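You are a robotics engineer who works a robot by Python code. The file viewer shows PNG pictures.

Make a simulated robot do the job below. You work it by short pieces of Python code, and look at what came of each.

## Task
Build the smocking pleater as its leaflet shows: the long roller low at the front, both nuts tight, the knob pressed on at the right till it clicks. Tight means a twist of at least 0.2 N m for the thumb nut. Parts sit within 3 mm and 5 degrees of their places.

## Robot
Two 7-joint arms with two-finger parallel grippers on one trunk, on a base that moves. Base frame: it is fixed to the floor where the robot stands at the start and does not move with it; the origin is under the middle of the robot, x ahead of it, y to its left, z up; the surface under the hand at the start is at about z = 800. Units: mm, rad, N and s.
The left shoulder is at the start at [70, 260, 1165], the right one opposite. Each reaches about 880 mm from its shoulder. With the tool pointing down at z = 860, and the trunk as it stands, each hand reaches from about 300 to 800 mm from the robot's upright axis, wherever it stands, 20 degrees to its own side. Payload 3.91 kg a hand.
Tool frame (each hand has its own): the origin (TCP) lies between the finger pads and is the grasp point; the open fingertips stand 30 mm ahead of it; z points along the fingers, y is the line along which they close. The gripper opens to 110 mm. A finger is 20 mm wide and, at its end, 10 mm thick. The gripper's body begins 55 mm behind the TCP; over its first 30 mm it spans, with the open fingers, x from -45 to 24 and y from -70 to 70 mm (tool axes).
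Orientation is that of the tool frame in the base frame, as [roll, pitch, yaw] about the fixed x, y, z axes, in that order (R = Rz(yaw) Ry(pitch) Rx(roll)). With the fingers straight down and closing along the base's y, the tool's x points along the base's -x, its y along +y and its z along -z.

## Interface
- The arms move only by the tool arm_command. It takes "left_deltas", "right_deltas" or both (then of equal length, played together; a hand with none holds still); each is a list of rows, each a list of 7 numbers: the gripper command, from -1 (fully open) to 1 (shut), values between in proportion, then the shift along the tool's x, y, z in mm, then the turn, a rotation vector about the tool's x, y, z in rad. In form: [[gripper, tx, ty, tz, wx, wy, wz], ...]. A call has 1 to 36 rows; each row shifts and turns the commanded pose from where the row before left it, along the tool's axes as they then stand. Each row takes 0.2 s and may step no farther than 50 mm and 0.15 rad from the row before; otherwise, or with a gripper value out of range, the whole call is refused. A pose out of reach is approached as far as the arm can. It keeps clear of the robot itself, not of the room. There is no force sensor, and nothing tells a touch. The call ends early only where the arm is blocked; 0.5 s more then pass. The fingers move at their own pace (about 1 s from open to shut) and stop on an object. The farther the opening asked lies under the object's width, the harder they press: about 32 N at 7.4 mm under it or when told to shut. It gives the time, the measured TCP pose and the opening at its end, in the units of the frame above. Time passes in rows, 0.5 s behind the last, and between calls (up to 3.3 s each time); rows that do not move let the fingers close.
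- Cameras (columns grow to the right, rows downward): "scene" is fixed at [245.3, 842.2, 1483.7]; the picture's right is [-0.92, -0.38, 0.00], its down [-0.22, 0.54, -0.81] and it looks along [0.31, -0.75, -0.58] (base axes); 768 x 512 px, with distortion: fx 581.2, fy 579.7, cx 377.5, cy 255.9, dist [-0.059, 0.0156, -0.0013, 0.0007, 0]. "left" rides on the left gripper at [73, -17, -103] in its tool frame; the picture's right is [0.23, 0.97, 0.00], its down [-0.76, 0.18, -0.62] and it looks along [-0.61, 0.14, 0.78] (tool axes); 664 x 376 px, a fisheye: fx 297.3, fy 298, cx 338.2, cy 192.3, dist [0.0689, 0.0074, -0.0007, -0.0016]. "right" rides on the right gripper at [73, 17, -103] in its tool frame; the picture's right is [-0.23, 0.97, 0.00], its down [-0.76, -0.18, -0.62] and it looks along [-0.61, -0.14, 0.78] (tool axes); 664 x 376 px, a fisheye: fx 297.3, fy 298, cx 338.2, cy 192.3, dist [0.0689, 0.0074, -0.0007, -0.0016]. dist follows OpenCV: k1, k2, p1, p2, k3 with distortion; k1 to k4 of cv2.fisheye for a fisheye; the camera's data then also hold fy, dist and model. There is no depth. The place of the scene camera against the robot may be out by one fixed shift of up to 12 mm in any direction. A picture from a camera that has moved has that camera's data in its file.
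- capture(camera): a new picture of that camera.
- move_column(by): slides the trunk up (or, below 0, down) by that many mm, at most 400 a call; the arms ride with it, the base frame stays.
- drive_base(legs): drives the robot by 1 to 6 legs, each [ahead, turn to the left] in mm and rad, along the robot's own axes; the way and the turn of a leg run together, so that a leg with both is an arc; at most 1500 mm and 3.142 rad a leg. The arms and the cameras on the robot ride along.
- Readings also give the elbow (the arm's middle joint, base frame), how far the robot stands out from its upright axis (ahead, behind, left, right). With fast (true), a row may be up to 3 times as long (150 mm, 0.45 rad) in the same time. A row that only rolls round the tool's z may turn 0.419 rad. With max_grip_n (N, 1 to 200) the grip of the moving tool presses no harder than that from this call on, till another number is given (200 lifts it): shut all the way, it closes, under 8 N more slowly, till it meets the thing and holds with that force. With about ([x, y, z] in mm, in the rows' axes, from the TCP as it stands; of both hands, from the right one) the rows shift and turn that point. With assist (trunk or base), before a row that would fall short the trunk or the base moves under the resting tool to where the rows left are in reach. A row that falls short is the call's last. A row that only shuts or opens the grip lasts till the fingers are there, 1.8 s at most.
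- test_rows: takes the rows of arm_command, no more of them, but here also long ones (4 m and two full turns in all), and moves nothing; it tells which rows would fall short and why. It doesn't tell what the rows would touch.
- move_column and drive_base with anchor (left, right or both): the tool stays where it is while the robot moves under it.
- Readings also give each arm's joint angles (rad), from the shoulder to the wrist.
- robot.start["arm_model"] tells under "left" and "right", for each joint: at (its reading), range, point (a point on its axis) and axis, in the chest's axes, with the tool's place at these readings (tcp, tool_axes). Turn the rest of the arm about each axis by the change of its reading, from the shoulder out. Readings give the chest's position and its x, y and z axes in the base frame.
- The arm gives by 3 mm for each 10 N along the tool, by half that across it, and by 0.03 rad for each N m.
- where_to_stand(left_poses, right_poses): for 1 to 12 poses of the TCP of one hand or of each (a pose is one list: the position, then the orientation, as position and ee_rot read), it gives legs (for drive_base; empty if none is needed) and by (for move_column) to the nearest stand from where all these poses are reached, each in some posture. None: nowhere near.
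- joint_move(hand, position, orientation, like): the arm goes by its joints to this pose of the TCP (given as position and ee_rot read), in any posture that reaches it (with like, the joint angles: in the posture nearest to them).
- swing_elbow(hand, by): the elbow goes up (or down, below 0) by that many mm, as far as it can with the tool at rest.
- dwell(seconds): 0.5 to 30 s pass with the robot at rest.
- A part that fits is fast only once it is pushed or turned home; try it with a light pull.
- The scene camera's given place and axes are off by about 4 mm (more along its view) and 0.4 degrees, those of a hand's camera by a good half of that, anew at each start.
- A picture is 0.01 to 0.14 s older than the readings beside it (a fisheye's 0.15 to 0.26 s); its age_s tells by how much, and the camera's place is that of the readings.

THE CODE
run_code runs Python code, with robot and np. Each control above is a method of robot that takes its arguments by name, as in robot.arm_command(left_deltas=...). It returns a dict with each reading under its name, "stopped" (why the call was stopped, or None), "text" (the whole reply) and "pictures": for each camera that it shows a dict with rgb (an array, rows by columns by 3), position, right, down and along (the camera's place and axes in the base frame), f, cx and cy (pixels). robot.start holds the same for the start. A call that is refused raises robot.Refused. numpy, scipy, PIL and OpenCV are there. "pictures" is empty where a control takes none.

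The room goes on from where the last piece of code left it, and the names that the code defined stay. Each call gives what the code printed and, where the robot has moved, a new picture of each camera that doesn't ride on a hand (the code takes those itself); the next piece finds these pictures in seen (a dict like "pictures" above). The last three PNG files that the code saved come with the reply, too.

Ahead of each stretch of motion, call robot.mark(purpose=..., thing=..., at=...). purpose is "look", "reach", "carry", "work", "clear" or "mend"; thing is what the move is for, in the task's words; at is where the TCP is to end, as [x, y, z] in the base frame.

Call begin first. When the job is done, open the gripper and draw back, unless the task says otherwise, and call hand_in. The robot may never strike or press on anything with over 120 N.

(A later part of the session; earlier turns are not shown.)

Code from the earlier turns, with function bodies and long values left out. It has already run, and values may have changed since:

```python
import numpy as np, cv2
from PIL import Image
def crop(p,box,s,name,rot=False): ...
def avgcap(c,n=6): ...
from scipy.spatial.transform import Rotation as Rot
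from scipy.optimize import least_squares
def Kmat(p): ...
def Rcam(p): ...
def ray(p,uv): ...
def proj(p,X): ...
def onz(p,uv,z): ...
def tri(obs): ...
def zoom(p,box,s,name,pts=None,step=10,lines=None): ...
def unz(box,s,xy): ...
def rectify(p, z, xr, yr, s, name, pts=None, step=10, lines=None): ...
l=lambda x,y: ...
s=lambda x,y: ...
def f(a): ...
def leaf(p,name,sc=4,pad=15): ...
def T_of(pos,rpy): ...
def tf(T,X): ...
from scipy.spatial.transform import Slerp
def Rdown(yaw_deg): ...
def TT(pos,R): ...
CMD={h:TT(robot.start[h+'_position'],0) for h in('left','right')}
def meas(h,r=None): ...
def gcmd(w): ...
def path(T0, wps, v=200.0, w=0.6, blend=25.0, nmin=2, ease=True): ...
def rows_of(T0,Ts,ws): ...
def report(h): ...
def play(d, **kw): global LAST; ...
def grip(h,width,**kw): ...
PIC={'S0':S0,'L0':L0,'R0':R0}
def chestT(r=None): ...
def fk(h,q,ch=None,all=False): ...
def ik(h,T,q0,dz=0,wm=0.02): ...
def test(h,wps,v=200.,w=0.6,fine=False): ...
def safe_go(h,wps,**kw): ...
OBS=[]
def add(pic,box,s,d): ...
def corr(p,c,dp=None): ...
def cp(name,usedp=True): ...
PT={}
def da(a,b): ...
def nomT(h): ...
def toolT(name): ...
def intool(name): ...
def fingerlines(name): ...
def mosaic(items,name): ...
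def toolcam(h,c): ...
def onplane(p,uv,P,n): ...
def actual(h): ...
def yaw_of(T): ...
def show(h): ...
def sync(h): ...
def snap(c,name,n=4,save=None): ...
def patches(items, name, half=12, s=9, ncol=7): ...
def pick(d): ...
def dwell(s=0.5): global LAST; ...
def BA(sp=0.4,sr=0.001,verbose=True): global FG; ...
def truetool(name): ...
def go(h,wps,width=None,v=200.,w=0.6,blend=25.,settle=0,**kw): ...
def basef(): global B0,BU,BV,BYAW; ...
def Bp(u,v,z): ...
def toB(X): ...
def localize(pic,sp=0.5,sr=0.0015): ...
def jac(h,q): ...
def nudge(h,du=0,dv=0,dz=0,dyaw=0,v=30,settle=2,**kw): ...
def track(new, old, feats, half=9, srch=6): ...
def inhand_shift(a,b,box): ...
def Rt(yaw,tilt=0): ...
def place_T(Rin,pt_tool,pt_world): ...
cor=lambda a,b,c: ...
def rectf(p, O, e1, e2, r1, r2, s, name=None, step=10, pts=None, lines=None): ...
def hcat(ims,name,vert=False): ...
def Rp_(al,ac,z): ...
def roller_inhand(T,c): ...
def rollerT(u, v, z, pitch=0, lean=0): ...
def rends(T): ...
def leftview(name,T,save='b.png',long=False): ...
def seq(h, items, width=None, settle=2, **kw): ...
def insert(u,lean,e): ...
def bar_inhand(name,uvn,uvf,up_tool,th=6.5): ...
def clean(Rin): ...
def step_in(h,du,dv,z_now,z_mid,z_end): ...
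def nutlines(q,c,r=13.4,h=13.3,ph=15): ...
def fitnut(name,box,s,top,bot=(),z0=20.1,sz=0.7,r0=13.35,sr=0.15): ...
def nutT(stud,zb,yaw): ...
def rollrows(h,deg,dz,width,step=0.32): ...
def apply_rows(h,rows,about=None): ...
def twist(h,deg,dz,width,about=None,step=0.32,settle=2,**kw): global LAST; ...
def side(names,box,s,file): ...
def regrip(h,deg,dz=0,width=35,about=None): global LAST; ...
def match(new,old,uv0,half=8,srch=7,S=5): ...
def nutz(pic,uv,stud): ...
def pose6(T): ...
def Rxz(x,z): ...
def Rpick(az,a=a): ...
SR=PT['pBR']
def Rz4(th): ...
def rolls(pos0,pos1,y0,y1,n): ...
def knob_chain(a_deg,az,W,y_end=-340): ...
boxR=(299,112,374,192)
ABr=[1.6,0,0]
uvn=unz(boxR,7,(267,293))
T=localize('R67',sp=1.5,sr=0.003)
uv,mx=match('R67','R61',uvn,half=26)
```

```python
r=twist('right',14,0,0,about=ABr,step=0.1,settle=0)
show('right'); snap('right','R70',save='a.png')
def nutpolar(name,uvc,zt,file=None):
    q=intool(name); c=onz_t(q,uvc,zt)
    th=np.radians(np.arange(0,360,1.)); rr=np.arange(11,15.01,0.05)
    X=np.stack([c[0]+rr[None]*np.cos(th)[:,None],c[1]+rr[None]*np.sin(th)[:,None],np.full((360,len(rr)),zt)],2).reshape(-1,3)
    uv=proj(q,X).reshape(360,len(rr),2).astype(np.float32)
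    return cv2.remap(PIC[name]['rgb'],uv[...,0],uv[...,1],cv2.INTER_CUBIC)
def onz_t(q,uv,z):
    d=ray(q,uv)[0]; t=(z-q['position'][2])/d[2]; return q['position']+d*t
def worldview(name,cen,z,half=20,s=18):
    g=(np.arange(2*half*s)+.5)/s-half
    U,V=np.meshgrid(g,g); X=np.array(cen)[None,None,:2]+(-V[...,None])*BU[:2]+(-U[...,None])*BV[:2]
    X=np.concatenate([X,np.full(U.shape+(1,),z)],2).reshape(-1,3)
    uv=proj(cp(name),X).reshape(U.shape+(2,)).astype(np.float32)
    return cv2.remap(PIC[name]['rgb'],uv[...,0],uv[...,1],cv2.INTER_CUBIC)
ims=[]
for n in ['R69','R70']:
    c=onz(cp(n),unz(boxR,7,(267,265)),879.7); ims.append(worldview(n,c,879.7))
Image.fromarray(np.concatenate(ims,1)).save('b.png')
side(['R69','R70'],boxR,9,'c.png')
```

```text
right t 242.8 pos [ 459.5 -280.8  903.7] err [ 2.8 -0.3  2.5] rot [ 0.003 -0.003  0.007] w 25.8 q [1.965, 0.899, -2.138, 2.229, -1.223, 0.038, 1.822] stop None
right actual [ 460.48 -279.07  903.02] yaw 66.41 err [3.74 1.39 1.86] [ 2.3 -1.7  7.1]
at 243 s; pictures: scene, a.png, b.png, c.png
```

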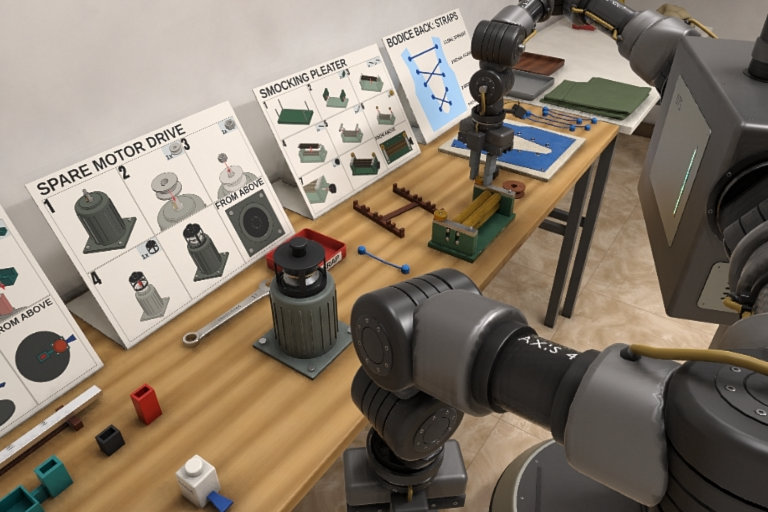

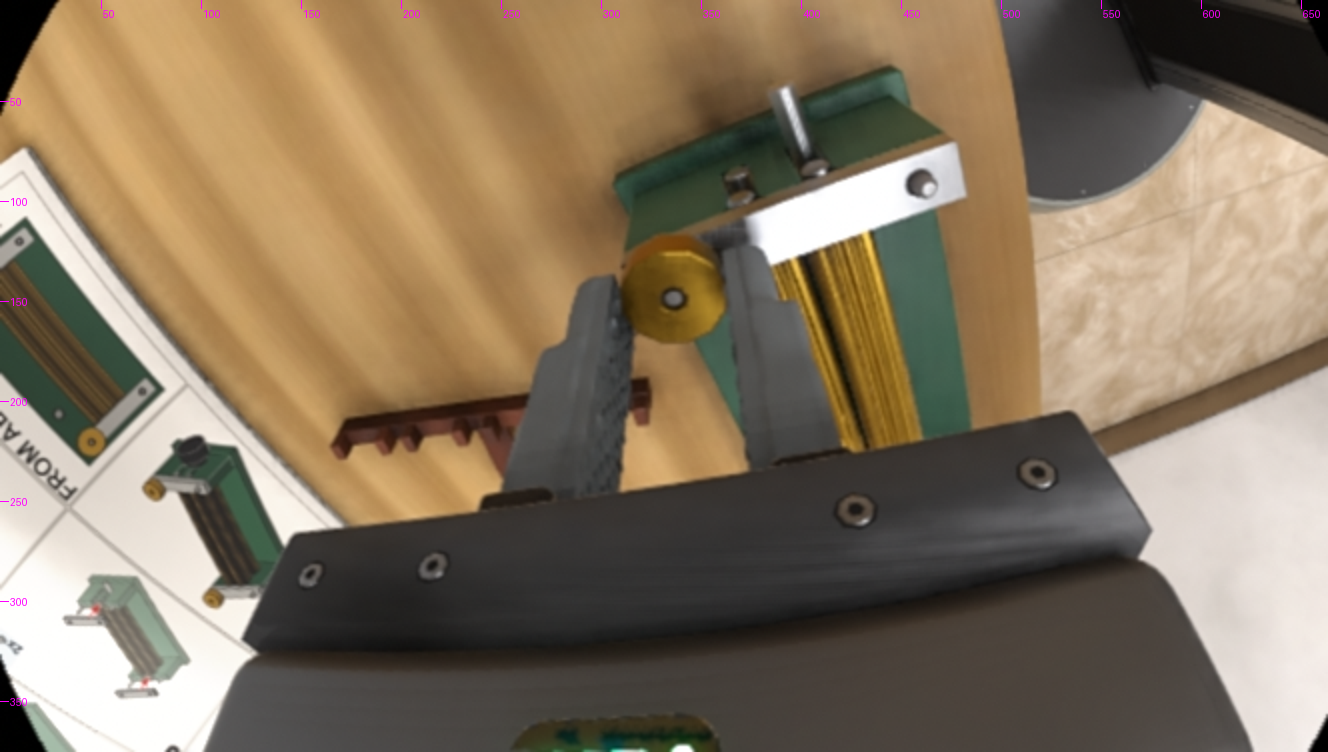

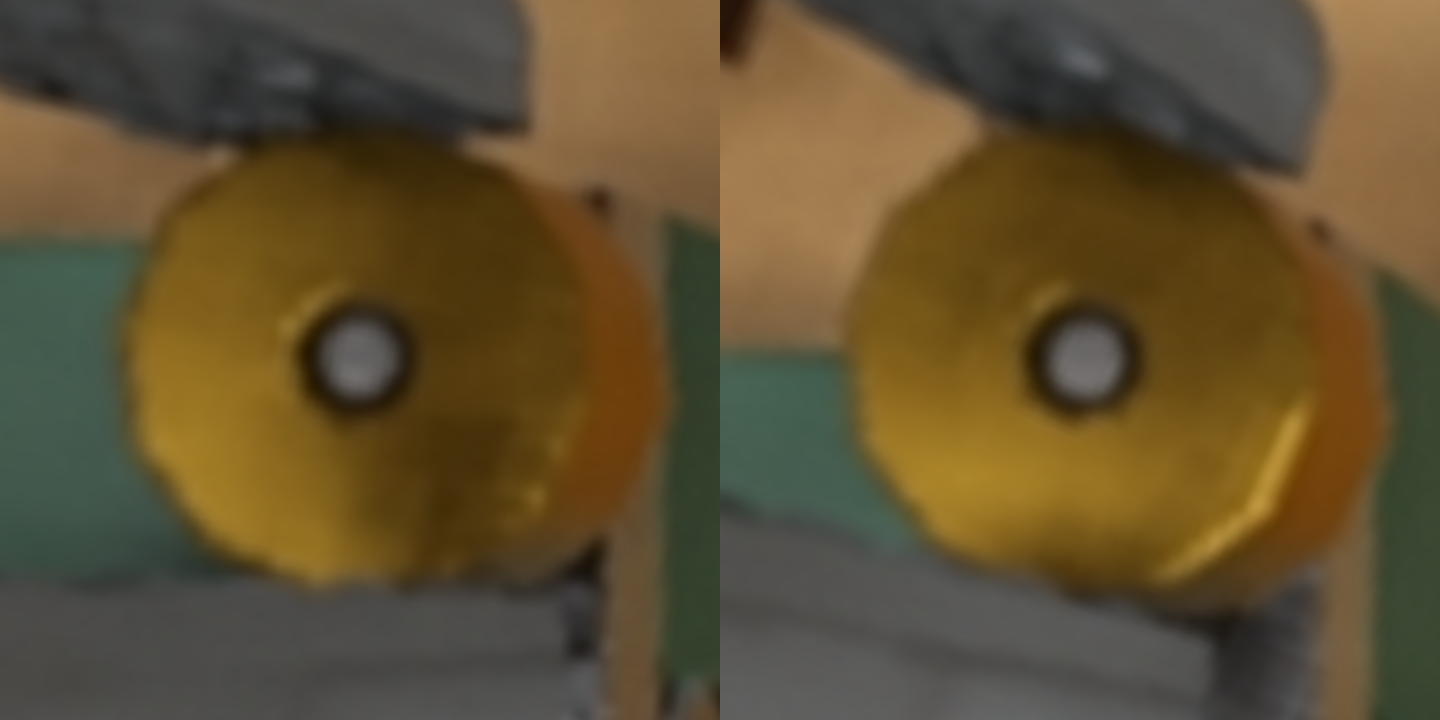

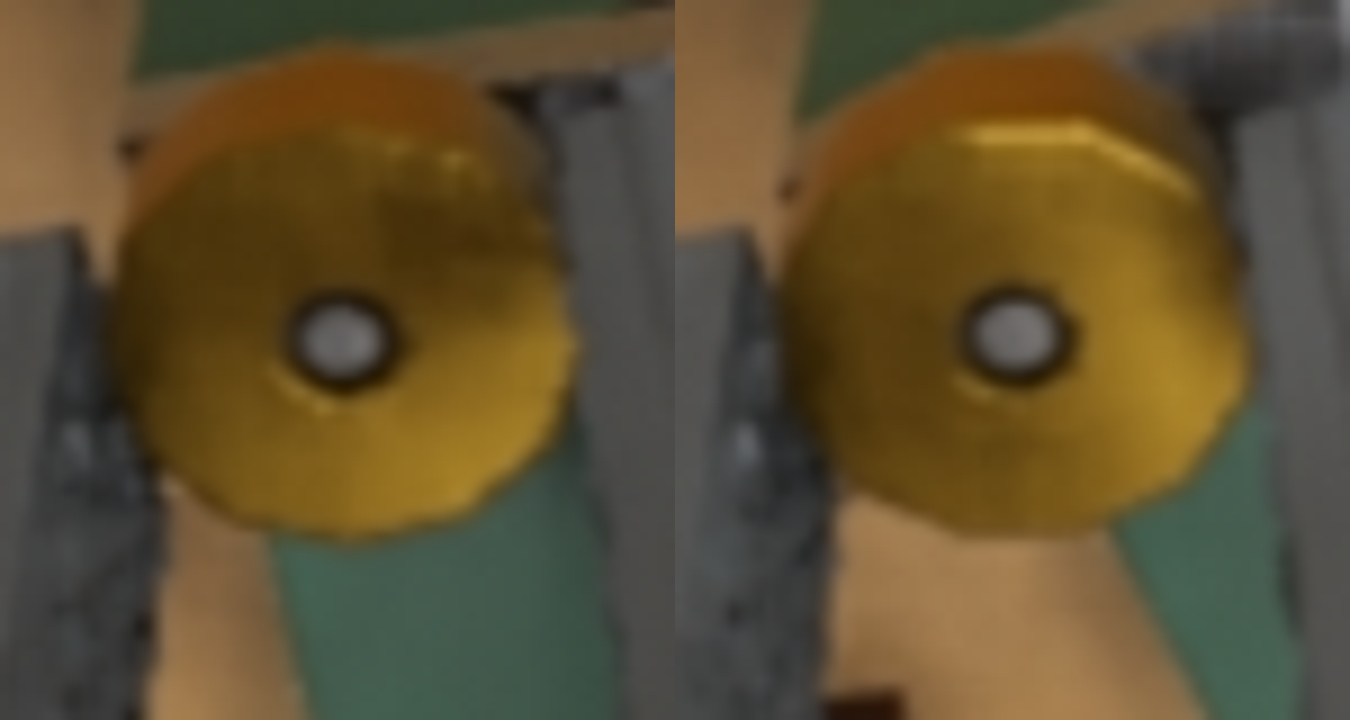

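```python
patches([(p,k) for p in ['R69','R70'] for k in ['pFR','bBR','bFR','pBR']],'a.png',half=14,s=10,ncol=4)
zoom(PIC['R69'],(350,45,440,125),11,'b.png')
zoom(PIC['R70'],(345,30,435,110),11,'c.png')
```

```text
at 243 s; pictures: a.png, b.png, c.png
```

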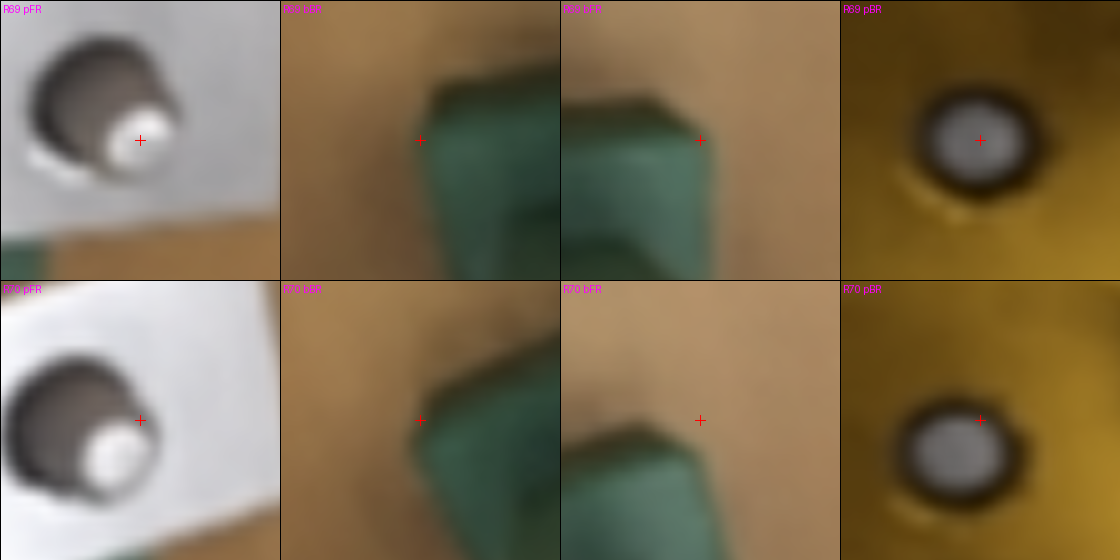

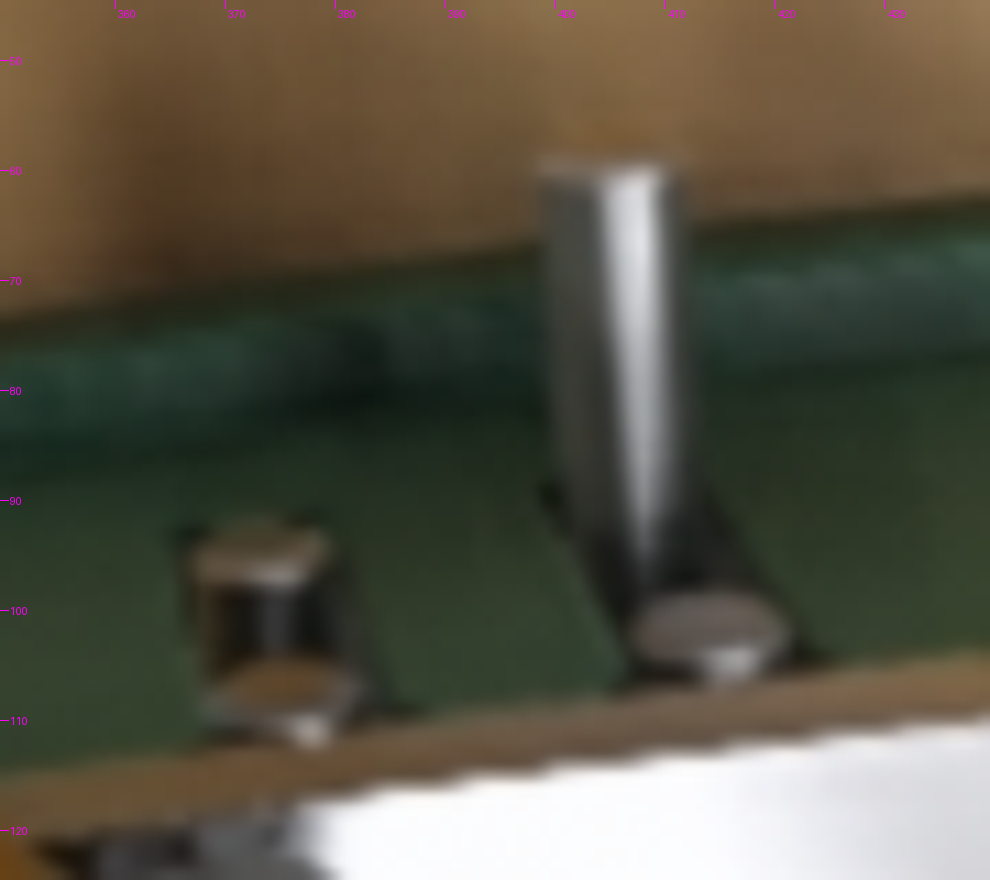

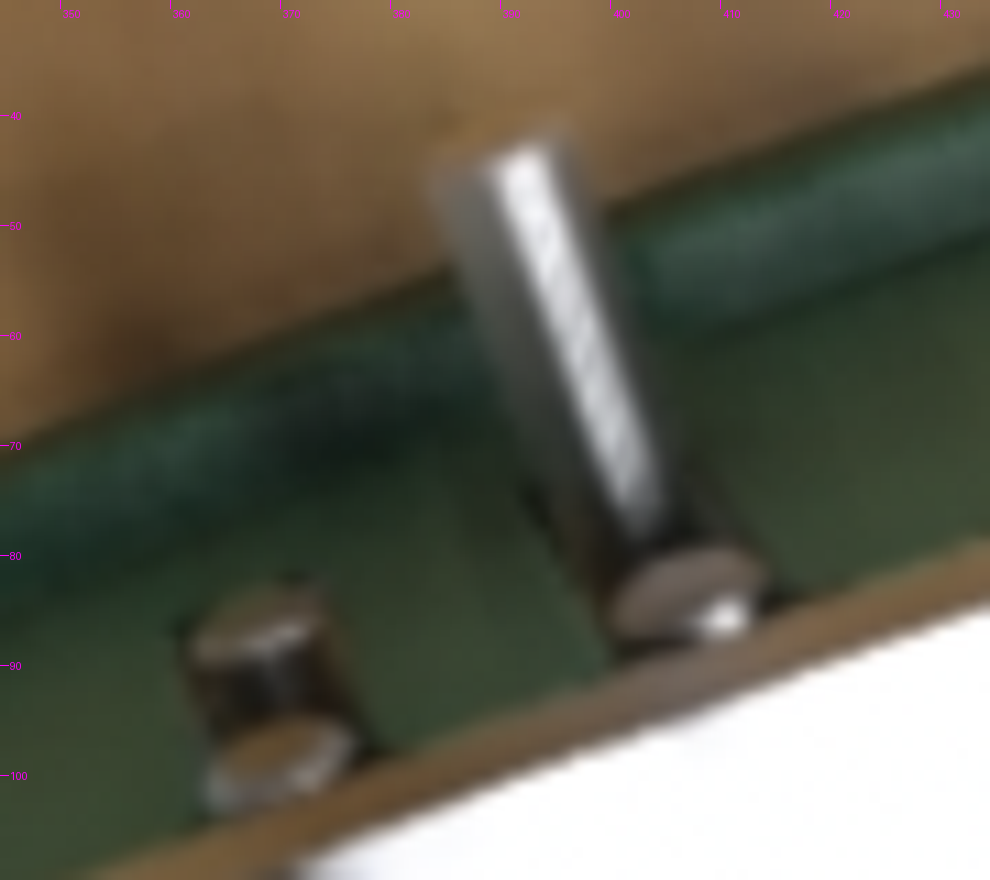

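```python
pick({('R69','pFR'):(140,141),('R69','bBR'):(417,127),('R69','bFR'):(710,137),('R69','pBR'):(977,142),
      ('R70','pFR'):(116,458),('R70','bBR'):(409,441),('R70','bFR'):(698,455),('R70','pBR'):(959,455)})
for n in ['R69','R70']: localize(n,sp=1.5,sr=0.004)
PT['ax']=Bp(-10.5,-122,831)
patches([(p,'ax') for p in ['R69','R70','R67','R61','R58','R60','R53','R54']],'a.png',half=16,s=11,ncol=4)
print([ (x[0],x[1]) for x in OBS if x[0] in('R53','R54','R49')])
def leaf(n,box,s,f): zoom(PIC[n],box,s,f)
leaf('R69',(10,150,130,280),7,'b.png')
```

```text
R69 dp [-0.3  -0.01 -0.94] [ 3.2 -3.6  2.6] rms 0.29
R70 dp [-1.86 -0.55 -0.3 ] [-2.9 -2.6  4.8] rms 0.35
[('R53', 'pBR')]
at 243 s; pictures: a.png, b.png
```

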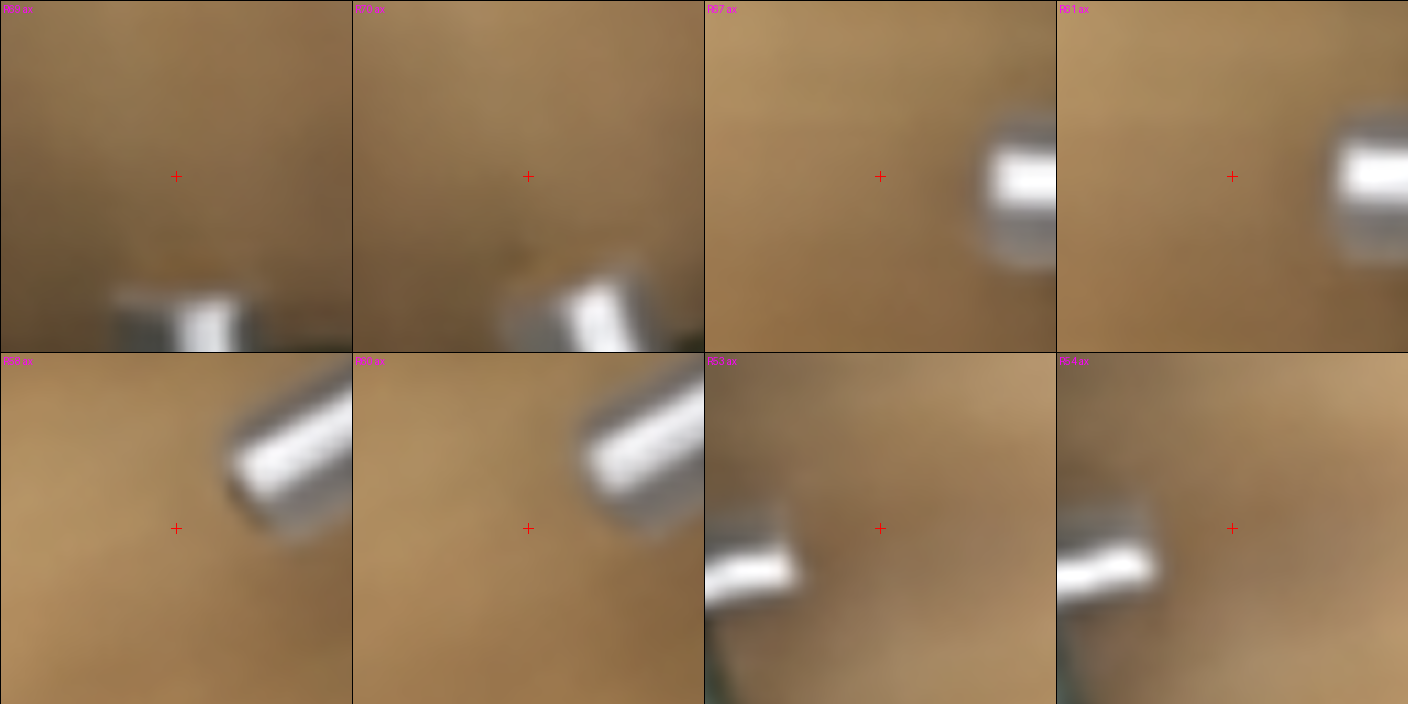

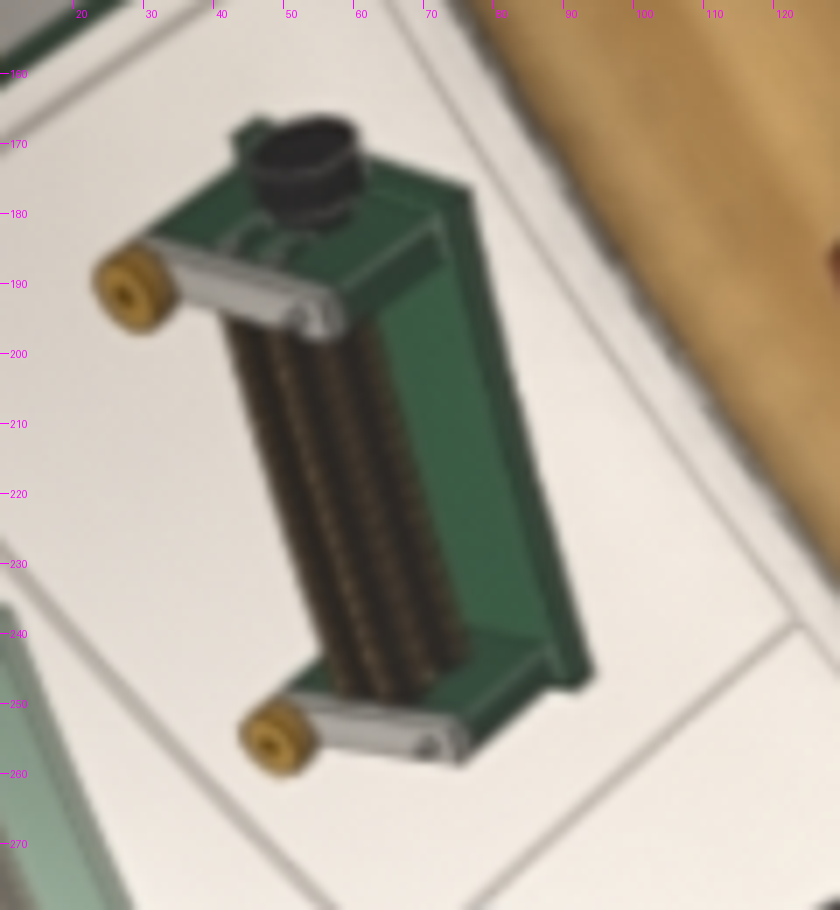

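```python
axobs={('R69','ax'):(188,297),('R70','ax'):(570,293),('R67','ax'):(985,188),('R61','ax'):(1337,186),('R58','ax'):(256,487),('R60','ax'):(612,487),('R53','ax'):(790,552)}
pick(axobs)
AXO={o[0]:o[2] for o in OBS if o[1]=='ax'}; OBS[:]=[o for o in OBS if o[1]!='ax']
patches([('R53',k) for k in ['sL','sR','pFL','bBR','pul','n2']],'a.png',half=14,s=8,ncol=6)
pick({('R53','sL'):(98,110),('R53','sR'):(321,114),('R53','bBR'):(779,98),('R53','pul'):(1000,110)}); localize('R53',sp=1.5,sr=0.003)
X,e=tri([(cp(n),uv) for n,uv in AXO.items()]); print(toB(X),dict(zip(AXO,e)))
X2,e=tri([(cp(n),uv) for n,uv in AXO.items() if n!='R53']); print(toB(X2),e)
patches([(p,'knob') for p in ['R55','R58','R60','R67']],'a.png',half=32,s=6,ncol=4)
print([n for n in PIC if n.startswith('R')])
```

```text
R53 dp [-0.99 -0.74 -1.18] [0.1 0.5 0.9] rms 0.54
[ -10.387 -116.046  832.924] {'R69': array([ 0.2, -0.2]), 'R70': array([ 0.2, -0.2]), 'R67': array([0.5, 0.1]), 'R61': array([0.5, 0.2]), 'R58': array([-0.1,  0.3]), 'R60': array([-0.1,  0.1]), 'R53': array([ 0.1, -0. ])}
[ -10.383 -116.073  832.86 ] [array([ 0.1, -0.3]), array([ 0.1, -0.3]), array([0.5, 0. ]), array([0.4, 0.2]), array([-0.2,  0.3]), array([-0.1,  0.1])]
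['R0', 'R1', 'R2', 'R3', 'R4', 'R5', 'R6', 'R7', 'R8', 'R9', 'R10', 'R11', 'R12', 'R13', 'R14', 'R15', 'R16', 'R17', 'R18', 'R19', 'R20', 'R21', 'R22', 'R23', 'R24', 'R25', 'R26', 'R27', 'R28', 'R29', 'R30', 'R31', 'R32', 'R33', 'R34', 'R35', 'R36', 'R37', 'R38', 'R39', 'R40', 'R41', 'R42', 'R43', 'R44', 'R45', 'R46', 'R47', 'R48', 'R49', 'R50', 'R51', 'R52', 'R53', 'R54', 'R55', 'R56', 'R57', 'R58', 'R59', 'R60', 'R61', 'R62', 'R63', 'R64', 'R65', 'R66', 'R67', 'R68', 'R69', 'R70']
at 243 s; pictures: a.png
```

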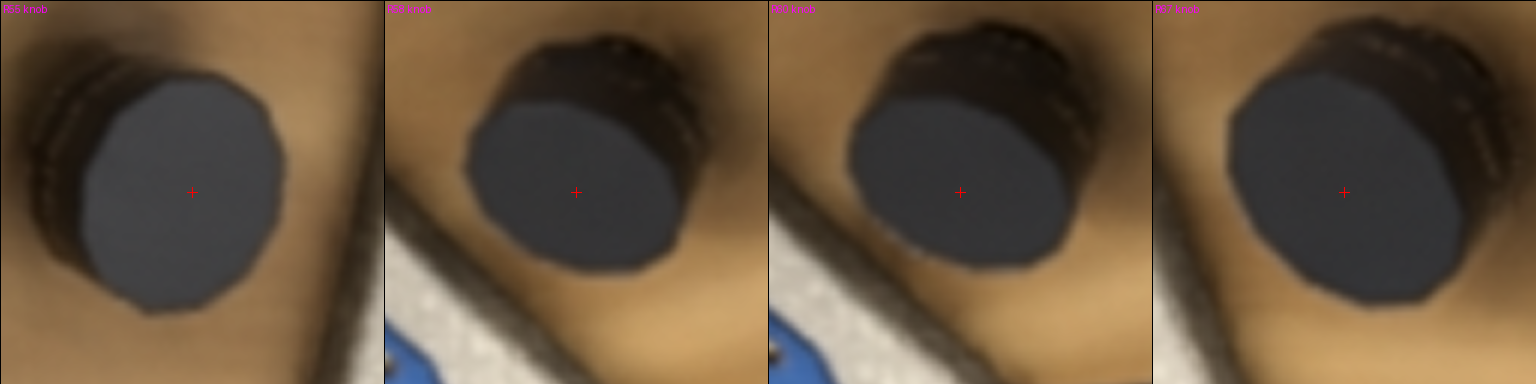

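```python
PT['ax']=X.copy()
patches([('R55',k) for k in ['sL','sR','pFL','bBR','pul','pBL']],'a.png',half=14,s=8,ncol=6)
ims=[np.clip(255*(worldview(n,PT['knob'],824.5,half=26,s=14)/255.)**0.6,0,255).astype(np.uint8) for n in ['R55','R67']]
Image.fromarray(np.concatenate(ims,1)).save('b.png')
def bright(n,box,s,f,g=0.5):
    p=dict(PIC[n]); p['rgb']=np.clip(255*(p['rgb']/255.)**g,0,255).astype(np.uint8); zoom(p,box,s,f)
bright('L44',(0,135,55,195),13,'c.png')
```

```text
at 243 s; pictures: a.png, b.png, c.png
```

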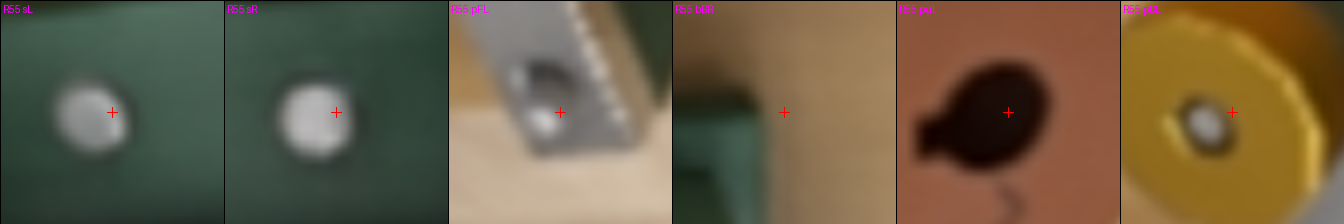

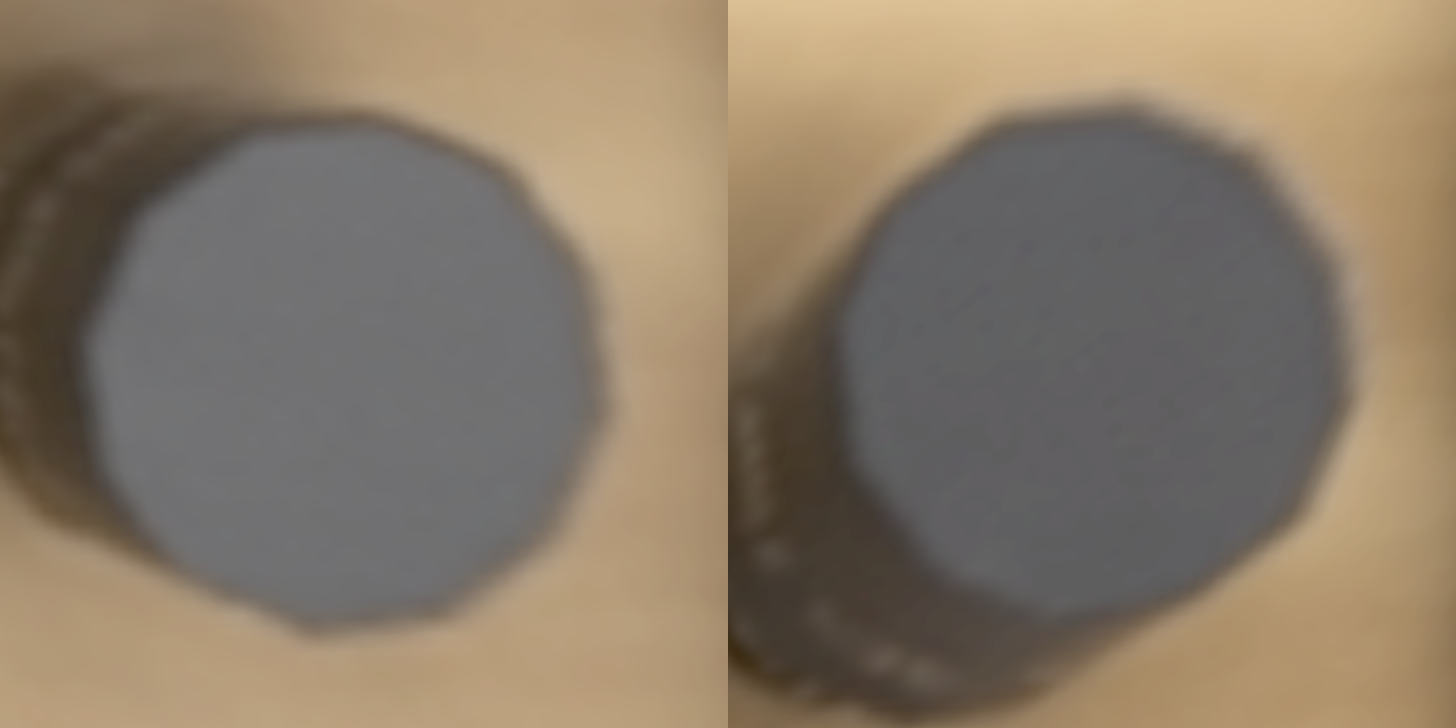

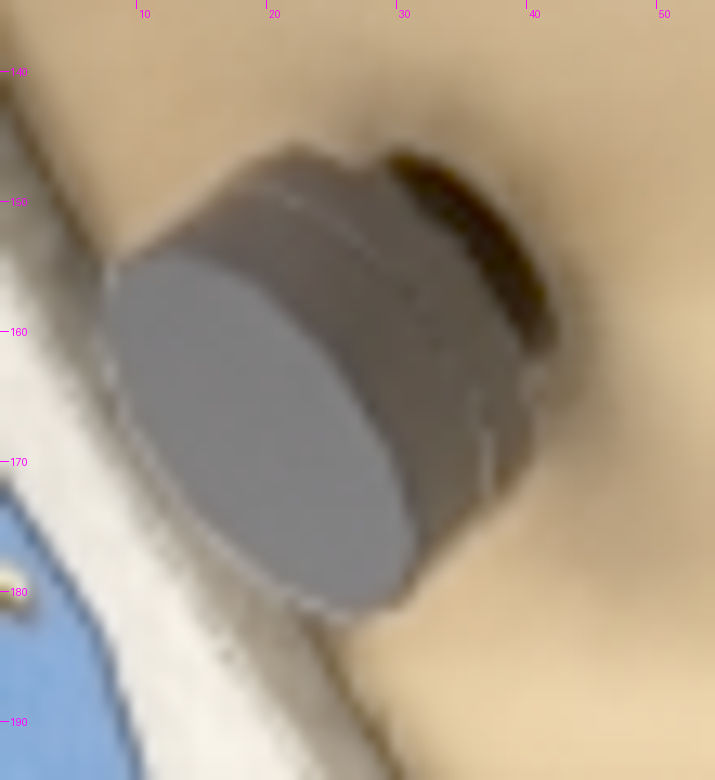

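```python
aK=np.radians(40); azK=264.3
Rp=Rpick(azK,aK); K=np.array([466.6,-443.1,817.1])
Tp=TT(K-22*Rp[:,2],Rp); Th=TT(K-62*Rp[:,2],Rp)
print(Tp[:3,3],Th[:3,3])
C=CMD['right'].copy()
up=TT(C[:3,3]+[0,0,36],C[:3,:3])
Rm=Slerp([0,1],Rot.from_matrix([C[:3,:3],Rp]))(0.6).as_matrix()
wps=[up,TT([461,-405,925],Rm),Th]
r=test('right',wps+[Tp])
if 'every row' in r['text']:
    robot.mark(purpose='clear',thing='right thumb nut',at=[float(x) for x in up[:3,3]])
    grip('right',40)
    robot.mark(purpose='reach',thing='knob',at=[float(x) for x in Tp[:3,3]])
    Ts=path(C,wps,v=130,w=0.5,blend=20); Ts+= [Ts[-1]]*2
    ws=[40 if i<3 else 52 for i in range(len(Ts))]
    play({'right':(Ts,ws)})
    snap('right','R71',save='a.png'); show('right')
    uv=proj(cp('R71'),K)[0]; bk=(int(uv[0])-50,int(uv[1])-45,int(uv[0])+50,int(uv[1])+45); print(bk)
    bright('R71',bk,10,'b.png',0.55)
```

```text
[ 465.195 -457.171  833.953] [ 462.642 -482.756  864.595]
TEST every row is in reach
right t 244.0 pos [ 459.  -281.   903.3] err [ 2.3 -0.5  2.1] rot [-0.001  0.003  0.007] w 39.8 q [1.963, 0.897, -2.138, 2.225, -1.225, 0.042, 1.822] stop None
right t 246.9 pos [ 462.6 -483.9  866.3] err [-0.  -1.1  1.7] rot [-0.    -0.003  0.006] w 51.8 q [1.89, 1.501, -2.232, 1.541, -0.998, 0.696, 0.36] stop None
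right actual [ 464.81 -482.84  866.1 ] yaw 84.58 err [ 2.17 -0.08  1.5 ] [ 0.3 -1.2  3.9]
(290, 72, 390, 162)
at 247 s; pictures: scene, a.png, b.png
```

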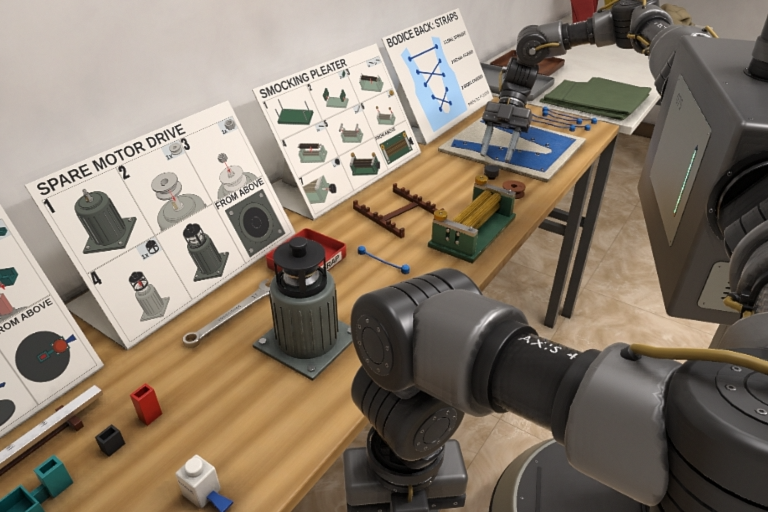

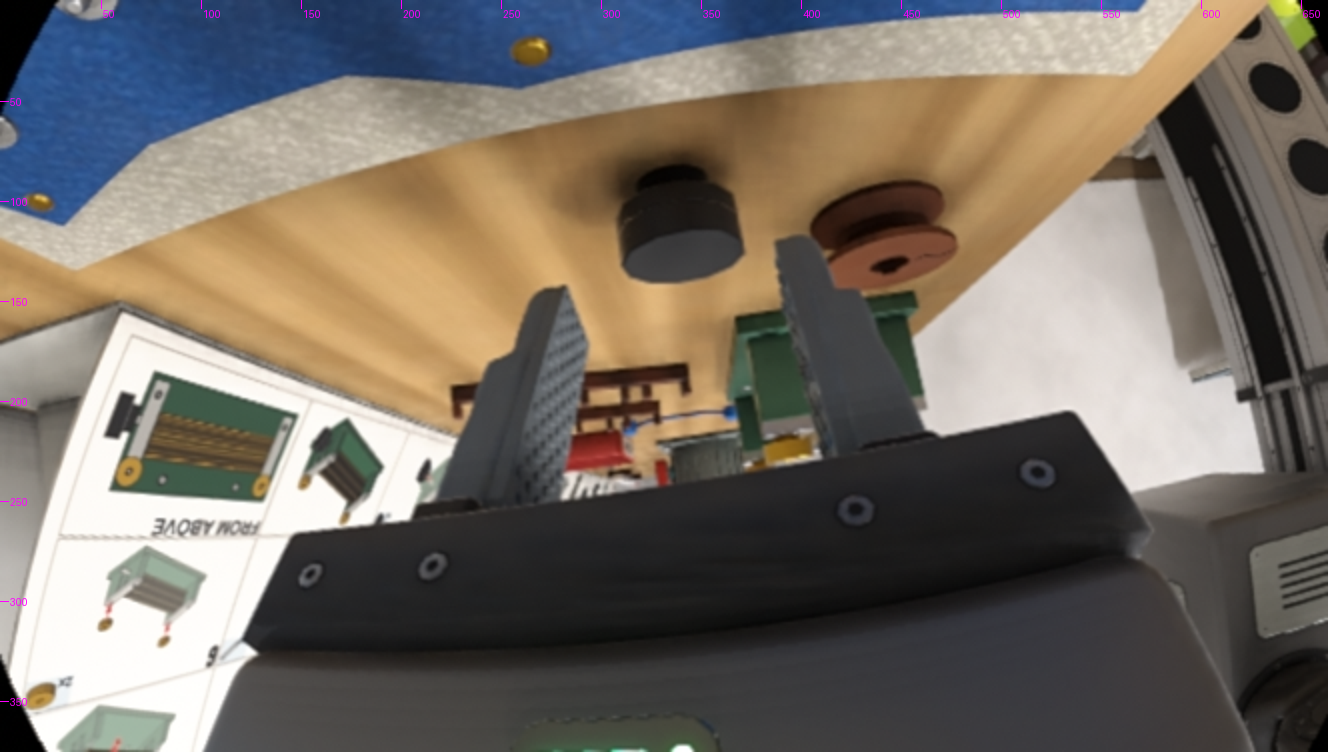

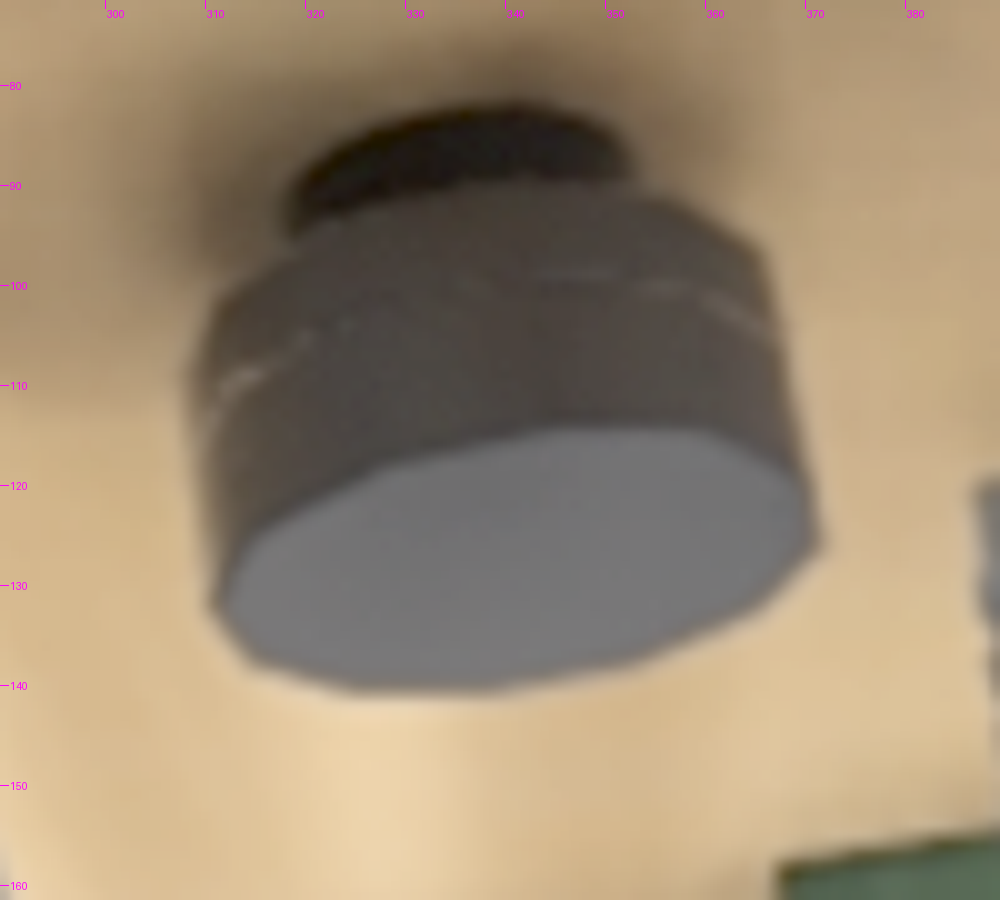

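```python
patches([('R71',k) for k in ['pul','bBR','bFR','knob']],'a.png',half=16,s=9,ncol=4)
# rectify the leaflet's plan view from its board
p=PIC['R71']
def pinview(p,uvc,fov=40,n=900,roll=0):
    d=ray(p,uvc)[0]; r=np.array(p['right'])-d*(np.array(p['right'])@d); r/=np.linalg.norm(r); dn=np.cross(d,r)
    c,s=np.cos(roll),np.sin(roll); r,dn=c*r+s*dn,-s*r+c*dn
    g=np.linspace(-1,1,n)*np.tan(np.radians(fov/2)); U,V=np.meshgrid(g,g)
    X=p['position']+100*(d+U[...,None]*r+V[...,None]*dn)
    uv=proj(p,X.reshape(-1,3)).reshape(n,n,2).astype(np.float32)
    return cv2.remap(p['rgb'],uv[...,0],uv[...,1],cv2.INTER_CUBIC)
Image.fromarray(pinview(cp('R71'),np.array([98.,218.]),26,1100)).save('b.png')
```

```text
at 247 s; pictures: a.png, b.png
```

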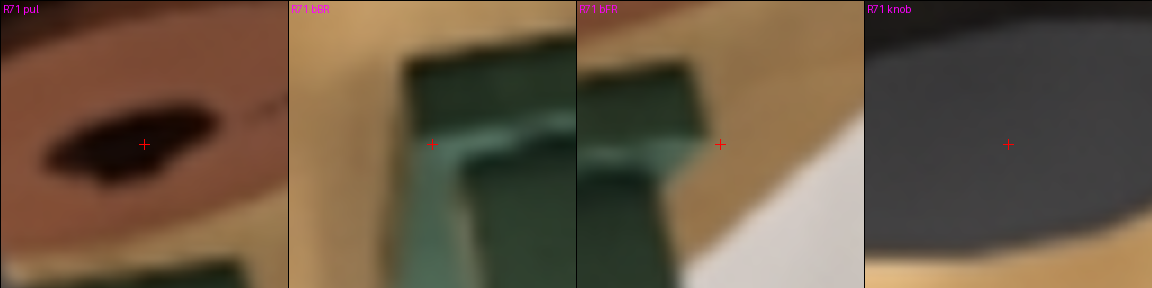

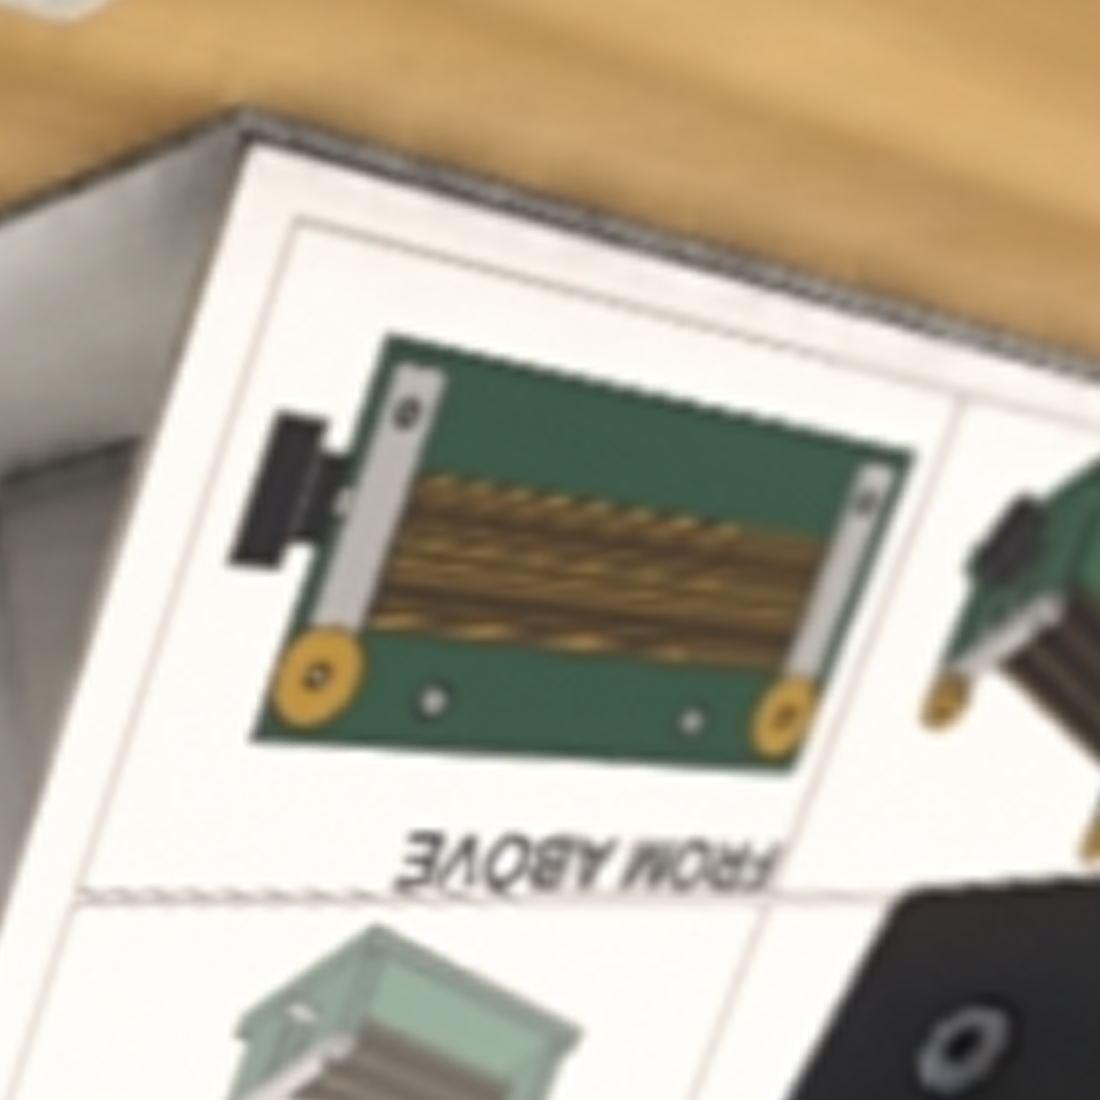

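```python
src=np.float32([(388,333),(917,455),(793,773),(250,741),(406,411),(868,502),(320,677),(785,716)])
dst=np.float32([toB(PT[k])[:2] for k in ['bFR','bFL','bBL','bBR','pFR','pFL','pBR','pBL']])
H,_=cv2.findHomography(src,dst); mp=lambda P:cv2.perspectiveTransform(np.float32([P]),H)[0]
print((mp(src)-dst).round(1)); print(dst.round(1))
print('knob corners',mp([(281,409),(229,565),(329,418),(279,569),(322,452),(293,541),(354,456),(325,545)]).round(1))
pick({('R71','pul'):(132,138),('R71','bBR'):(415,138),('R71','bFR'):(710,138)})
topv=[(212,605),(254,662),(350,692),(490,692),(635,665),(757,610),(822,548),(805,480),(712,430),(560,428),(395,466),(258,538)]
botv=[(187,375),(222,298),(675,197),(762,250)]
hubp=[(283,215),(305,175),(390,122),(510,102),(595,120),(628,160)]
add('R71',bk,10,{'knob':(517,562)})
T=localize('R71',sp=1.5,sr=0.003)
p=cp('R71'); tv=unz(bk,10,topv); bv=unz(bk,10,botv); hp=unz(bk,10,hubp)
def ring(c,r,z,ph,n=12): a=np.arange(n)*2*np.pi/n+ph; return np.c_[c[0]+r*np.cos(a),c[1]+r*np.sin(a),np.full(n,z)]
def near(V,P): D=P[:,None]-V[None]; i=np.argmin((D**2).sum(2),1); return D[np.arange(len(P)),i].ravel()
f=lambda x:np.r_[near(proj(p,ring(x,x[3],x[2],x[4])),tv)/.5,near(proj(p,ring(x,x[3],x[5],x[4])),bv)/.7,near(proj(p,ring(x,x[6],800,0,720)),hp)/.5,(x[3]-18.8)/.2]
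s=least_squares(f,[466.6,-443.1,824.5,18.8,np.radians(-20.7),809,11]); print(s.x,np.degrees(s.x[4]),s.cost)
KF=s.x.copy()
pp=dict(PIC['R71']); pp['rgb']=np.clip(255*(pp['rgb']/255.)**.55,0,255).astype(np.uint8)
cl=lambda P:list(P)+[P[0]]
zoom(pp,bk,10,'b.png',lines=[cl(proj(p,ring(KF,KF[3],KF[2],KF[4]))),cl(proj(p,ring(KF,KF[3],KF[5],KF[4]))),cl(proj(p,ring(KF,KF[6],800,0,48)))])
print('true tool',T[:3,3],'cmd',CMD['right'][:3,3], Rot.from_matrix(T[:3,:3]@CMD['right'][:3,:3].T).as_rotvec()*1e3)
q=intool('R57'); d=ray(q,np.array([307.,137.]))[0]; print('tip',q['position']+d*(-12.85-q['position'][1])/d[1])
```

```text
[[-0.1  0.2]
 [ 0.3  0.2]
 [ 0.5 -0. ]
 [ 0.  -0.4]
 [ 0.2 -0.4]
 [-0.3 -0.2]
 [-0.1  0.7]
 [-0.5 -0. ]]
[[ -50.4 -102.7]
 [ -50.9  102.8]
 [  50.9  103.5]
 [  51.4 -102.9]
 [ -33.9  -89.4]
 [ -33.9   89.4]
 [  33.9  -89.4]
 [  33.9   89.4]]
knob corners [[ -28.6 -125.1]
 [   8.9 -125.5]
 [ -28.6 -111.2]
 [   8.3 -111.3]
 [ -20.6 -110. ]
 [   1.2 -109.9]
 [ -21.  -100.6]
 [   1.1 -100.4]]
R71 dp [-0.38  0.28  0.09] [2.3 0.5 2.5] rms 0.23
[ 466.33  -443.227  825.502   18.399   -0.367  810.276   11.093] -21.019162359289822 10.353759525868233
true tool [ 464.119 -482.414  866.448] cmd [ 462.642 -482.756  864.595] [ 2.635 -0.762  6.428]
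tip [ 10.781 -12.85   26.227]
at 247 s; pictures: b.png
```

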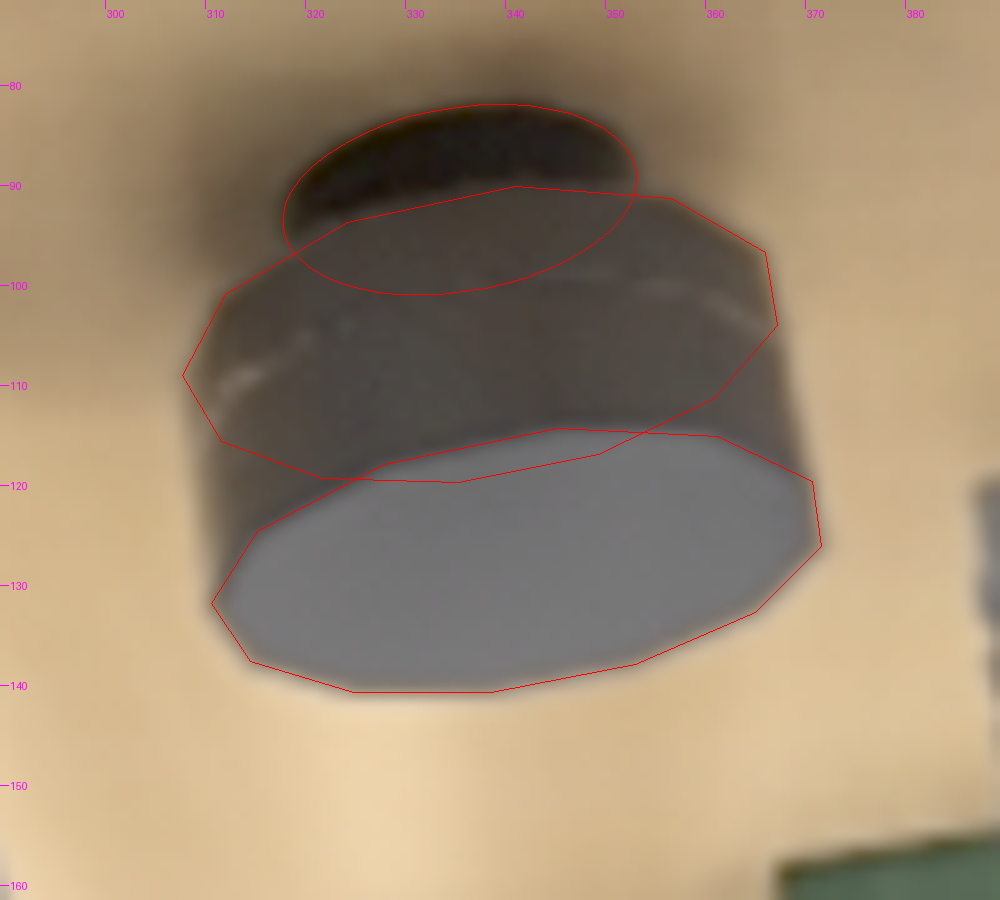

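```python
K=np.array([KF[0],KF[1],817.9])
Tp=TT(K-22*Rp[:,2]-[1.1,0.2,0.9],Rp)
safe_go('right',[Tp],v=70,settle=1)
grip('right',0)
snap('right','R72',save='a.png'); show('right')
bk2=(285,105,395,200); bright('R72',bk2,10,'b.png',0.55)
patches([('R72',k) for k in ['pul','bBR','bFR']],'c.png',half=16,s=9,ncol=4)
```

```text
TEST every row is in reach
right t 248.2 pos [ 466.  -458.2  837.1] err [ 2.2 -0.7  3.2] rot [-0.    -0.001  0.006] w 51.8 q [1.73, 1.477, -2.173, 1.599, -0.841, 0.648, 0.452] stop None
right t 249.2 pos [ 466.2 -458.2  837. ] err [ 2.4 -0.7  3.1] rot [-0.003 -0.002  0.004] w 36.5 q [1.728, 1.475, -2.173, 1.597, -0.84, 0.648, 0.452] stop None
right actual [ 466.27 -456.79  836.47] yaw 84.69 err [2.44 0.7  2.61] [-2.5 -1.7  5.2]
at 249 s; pictures: scene, a.png, b.png, c.png
```

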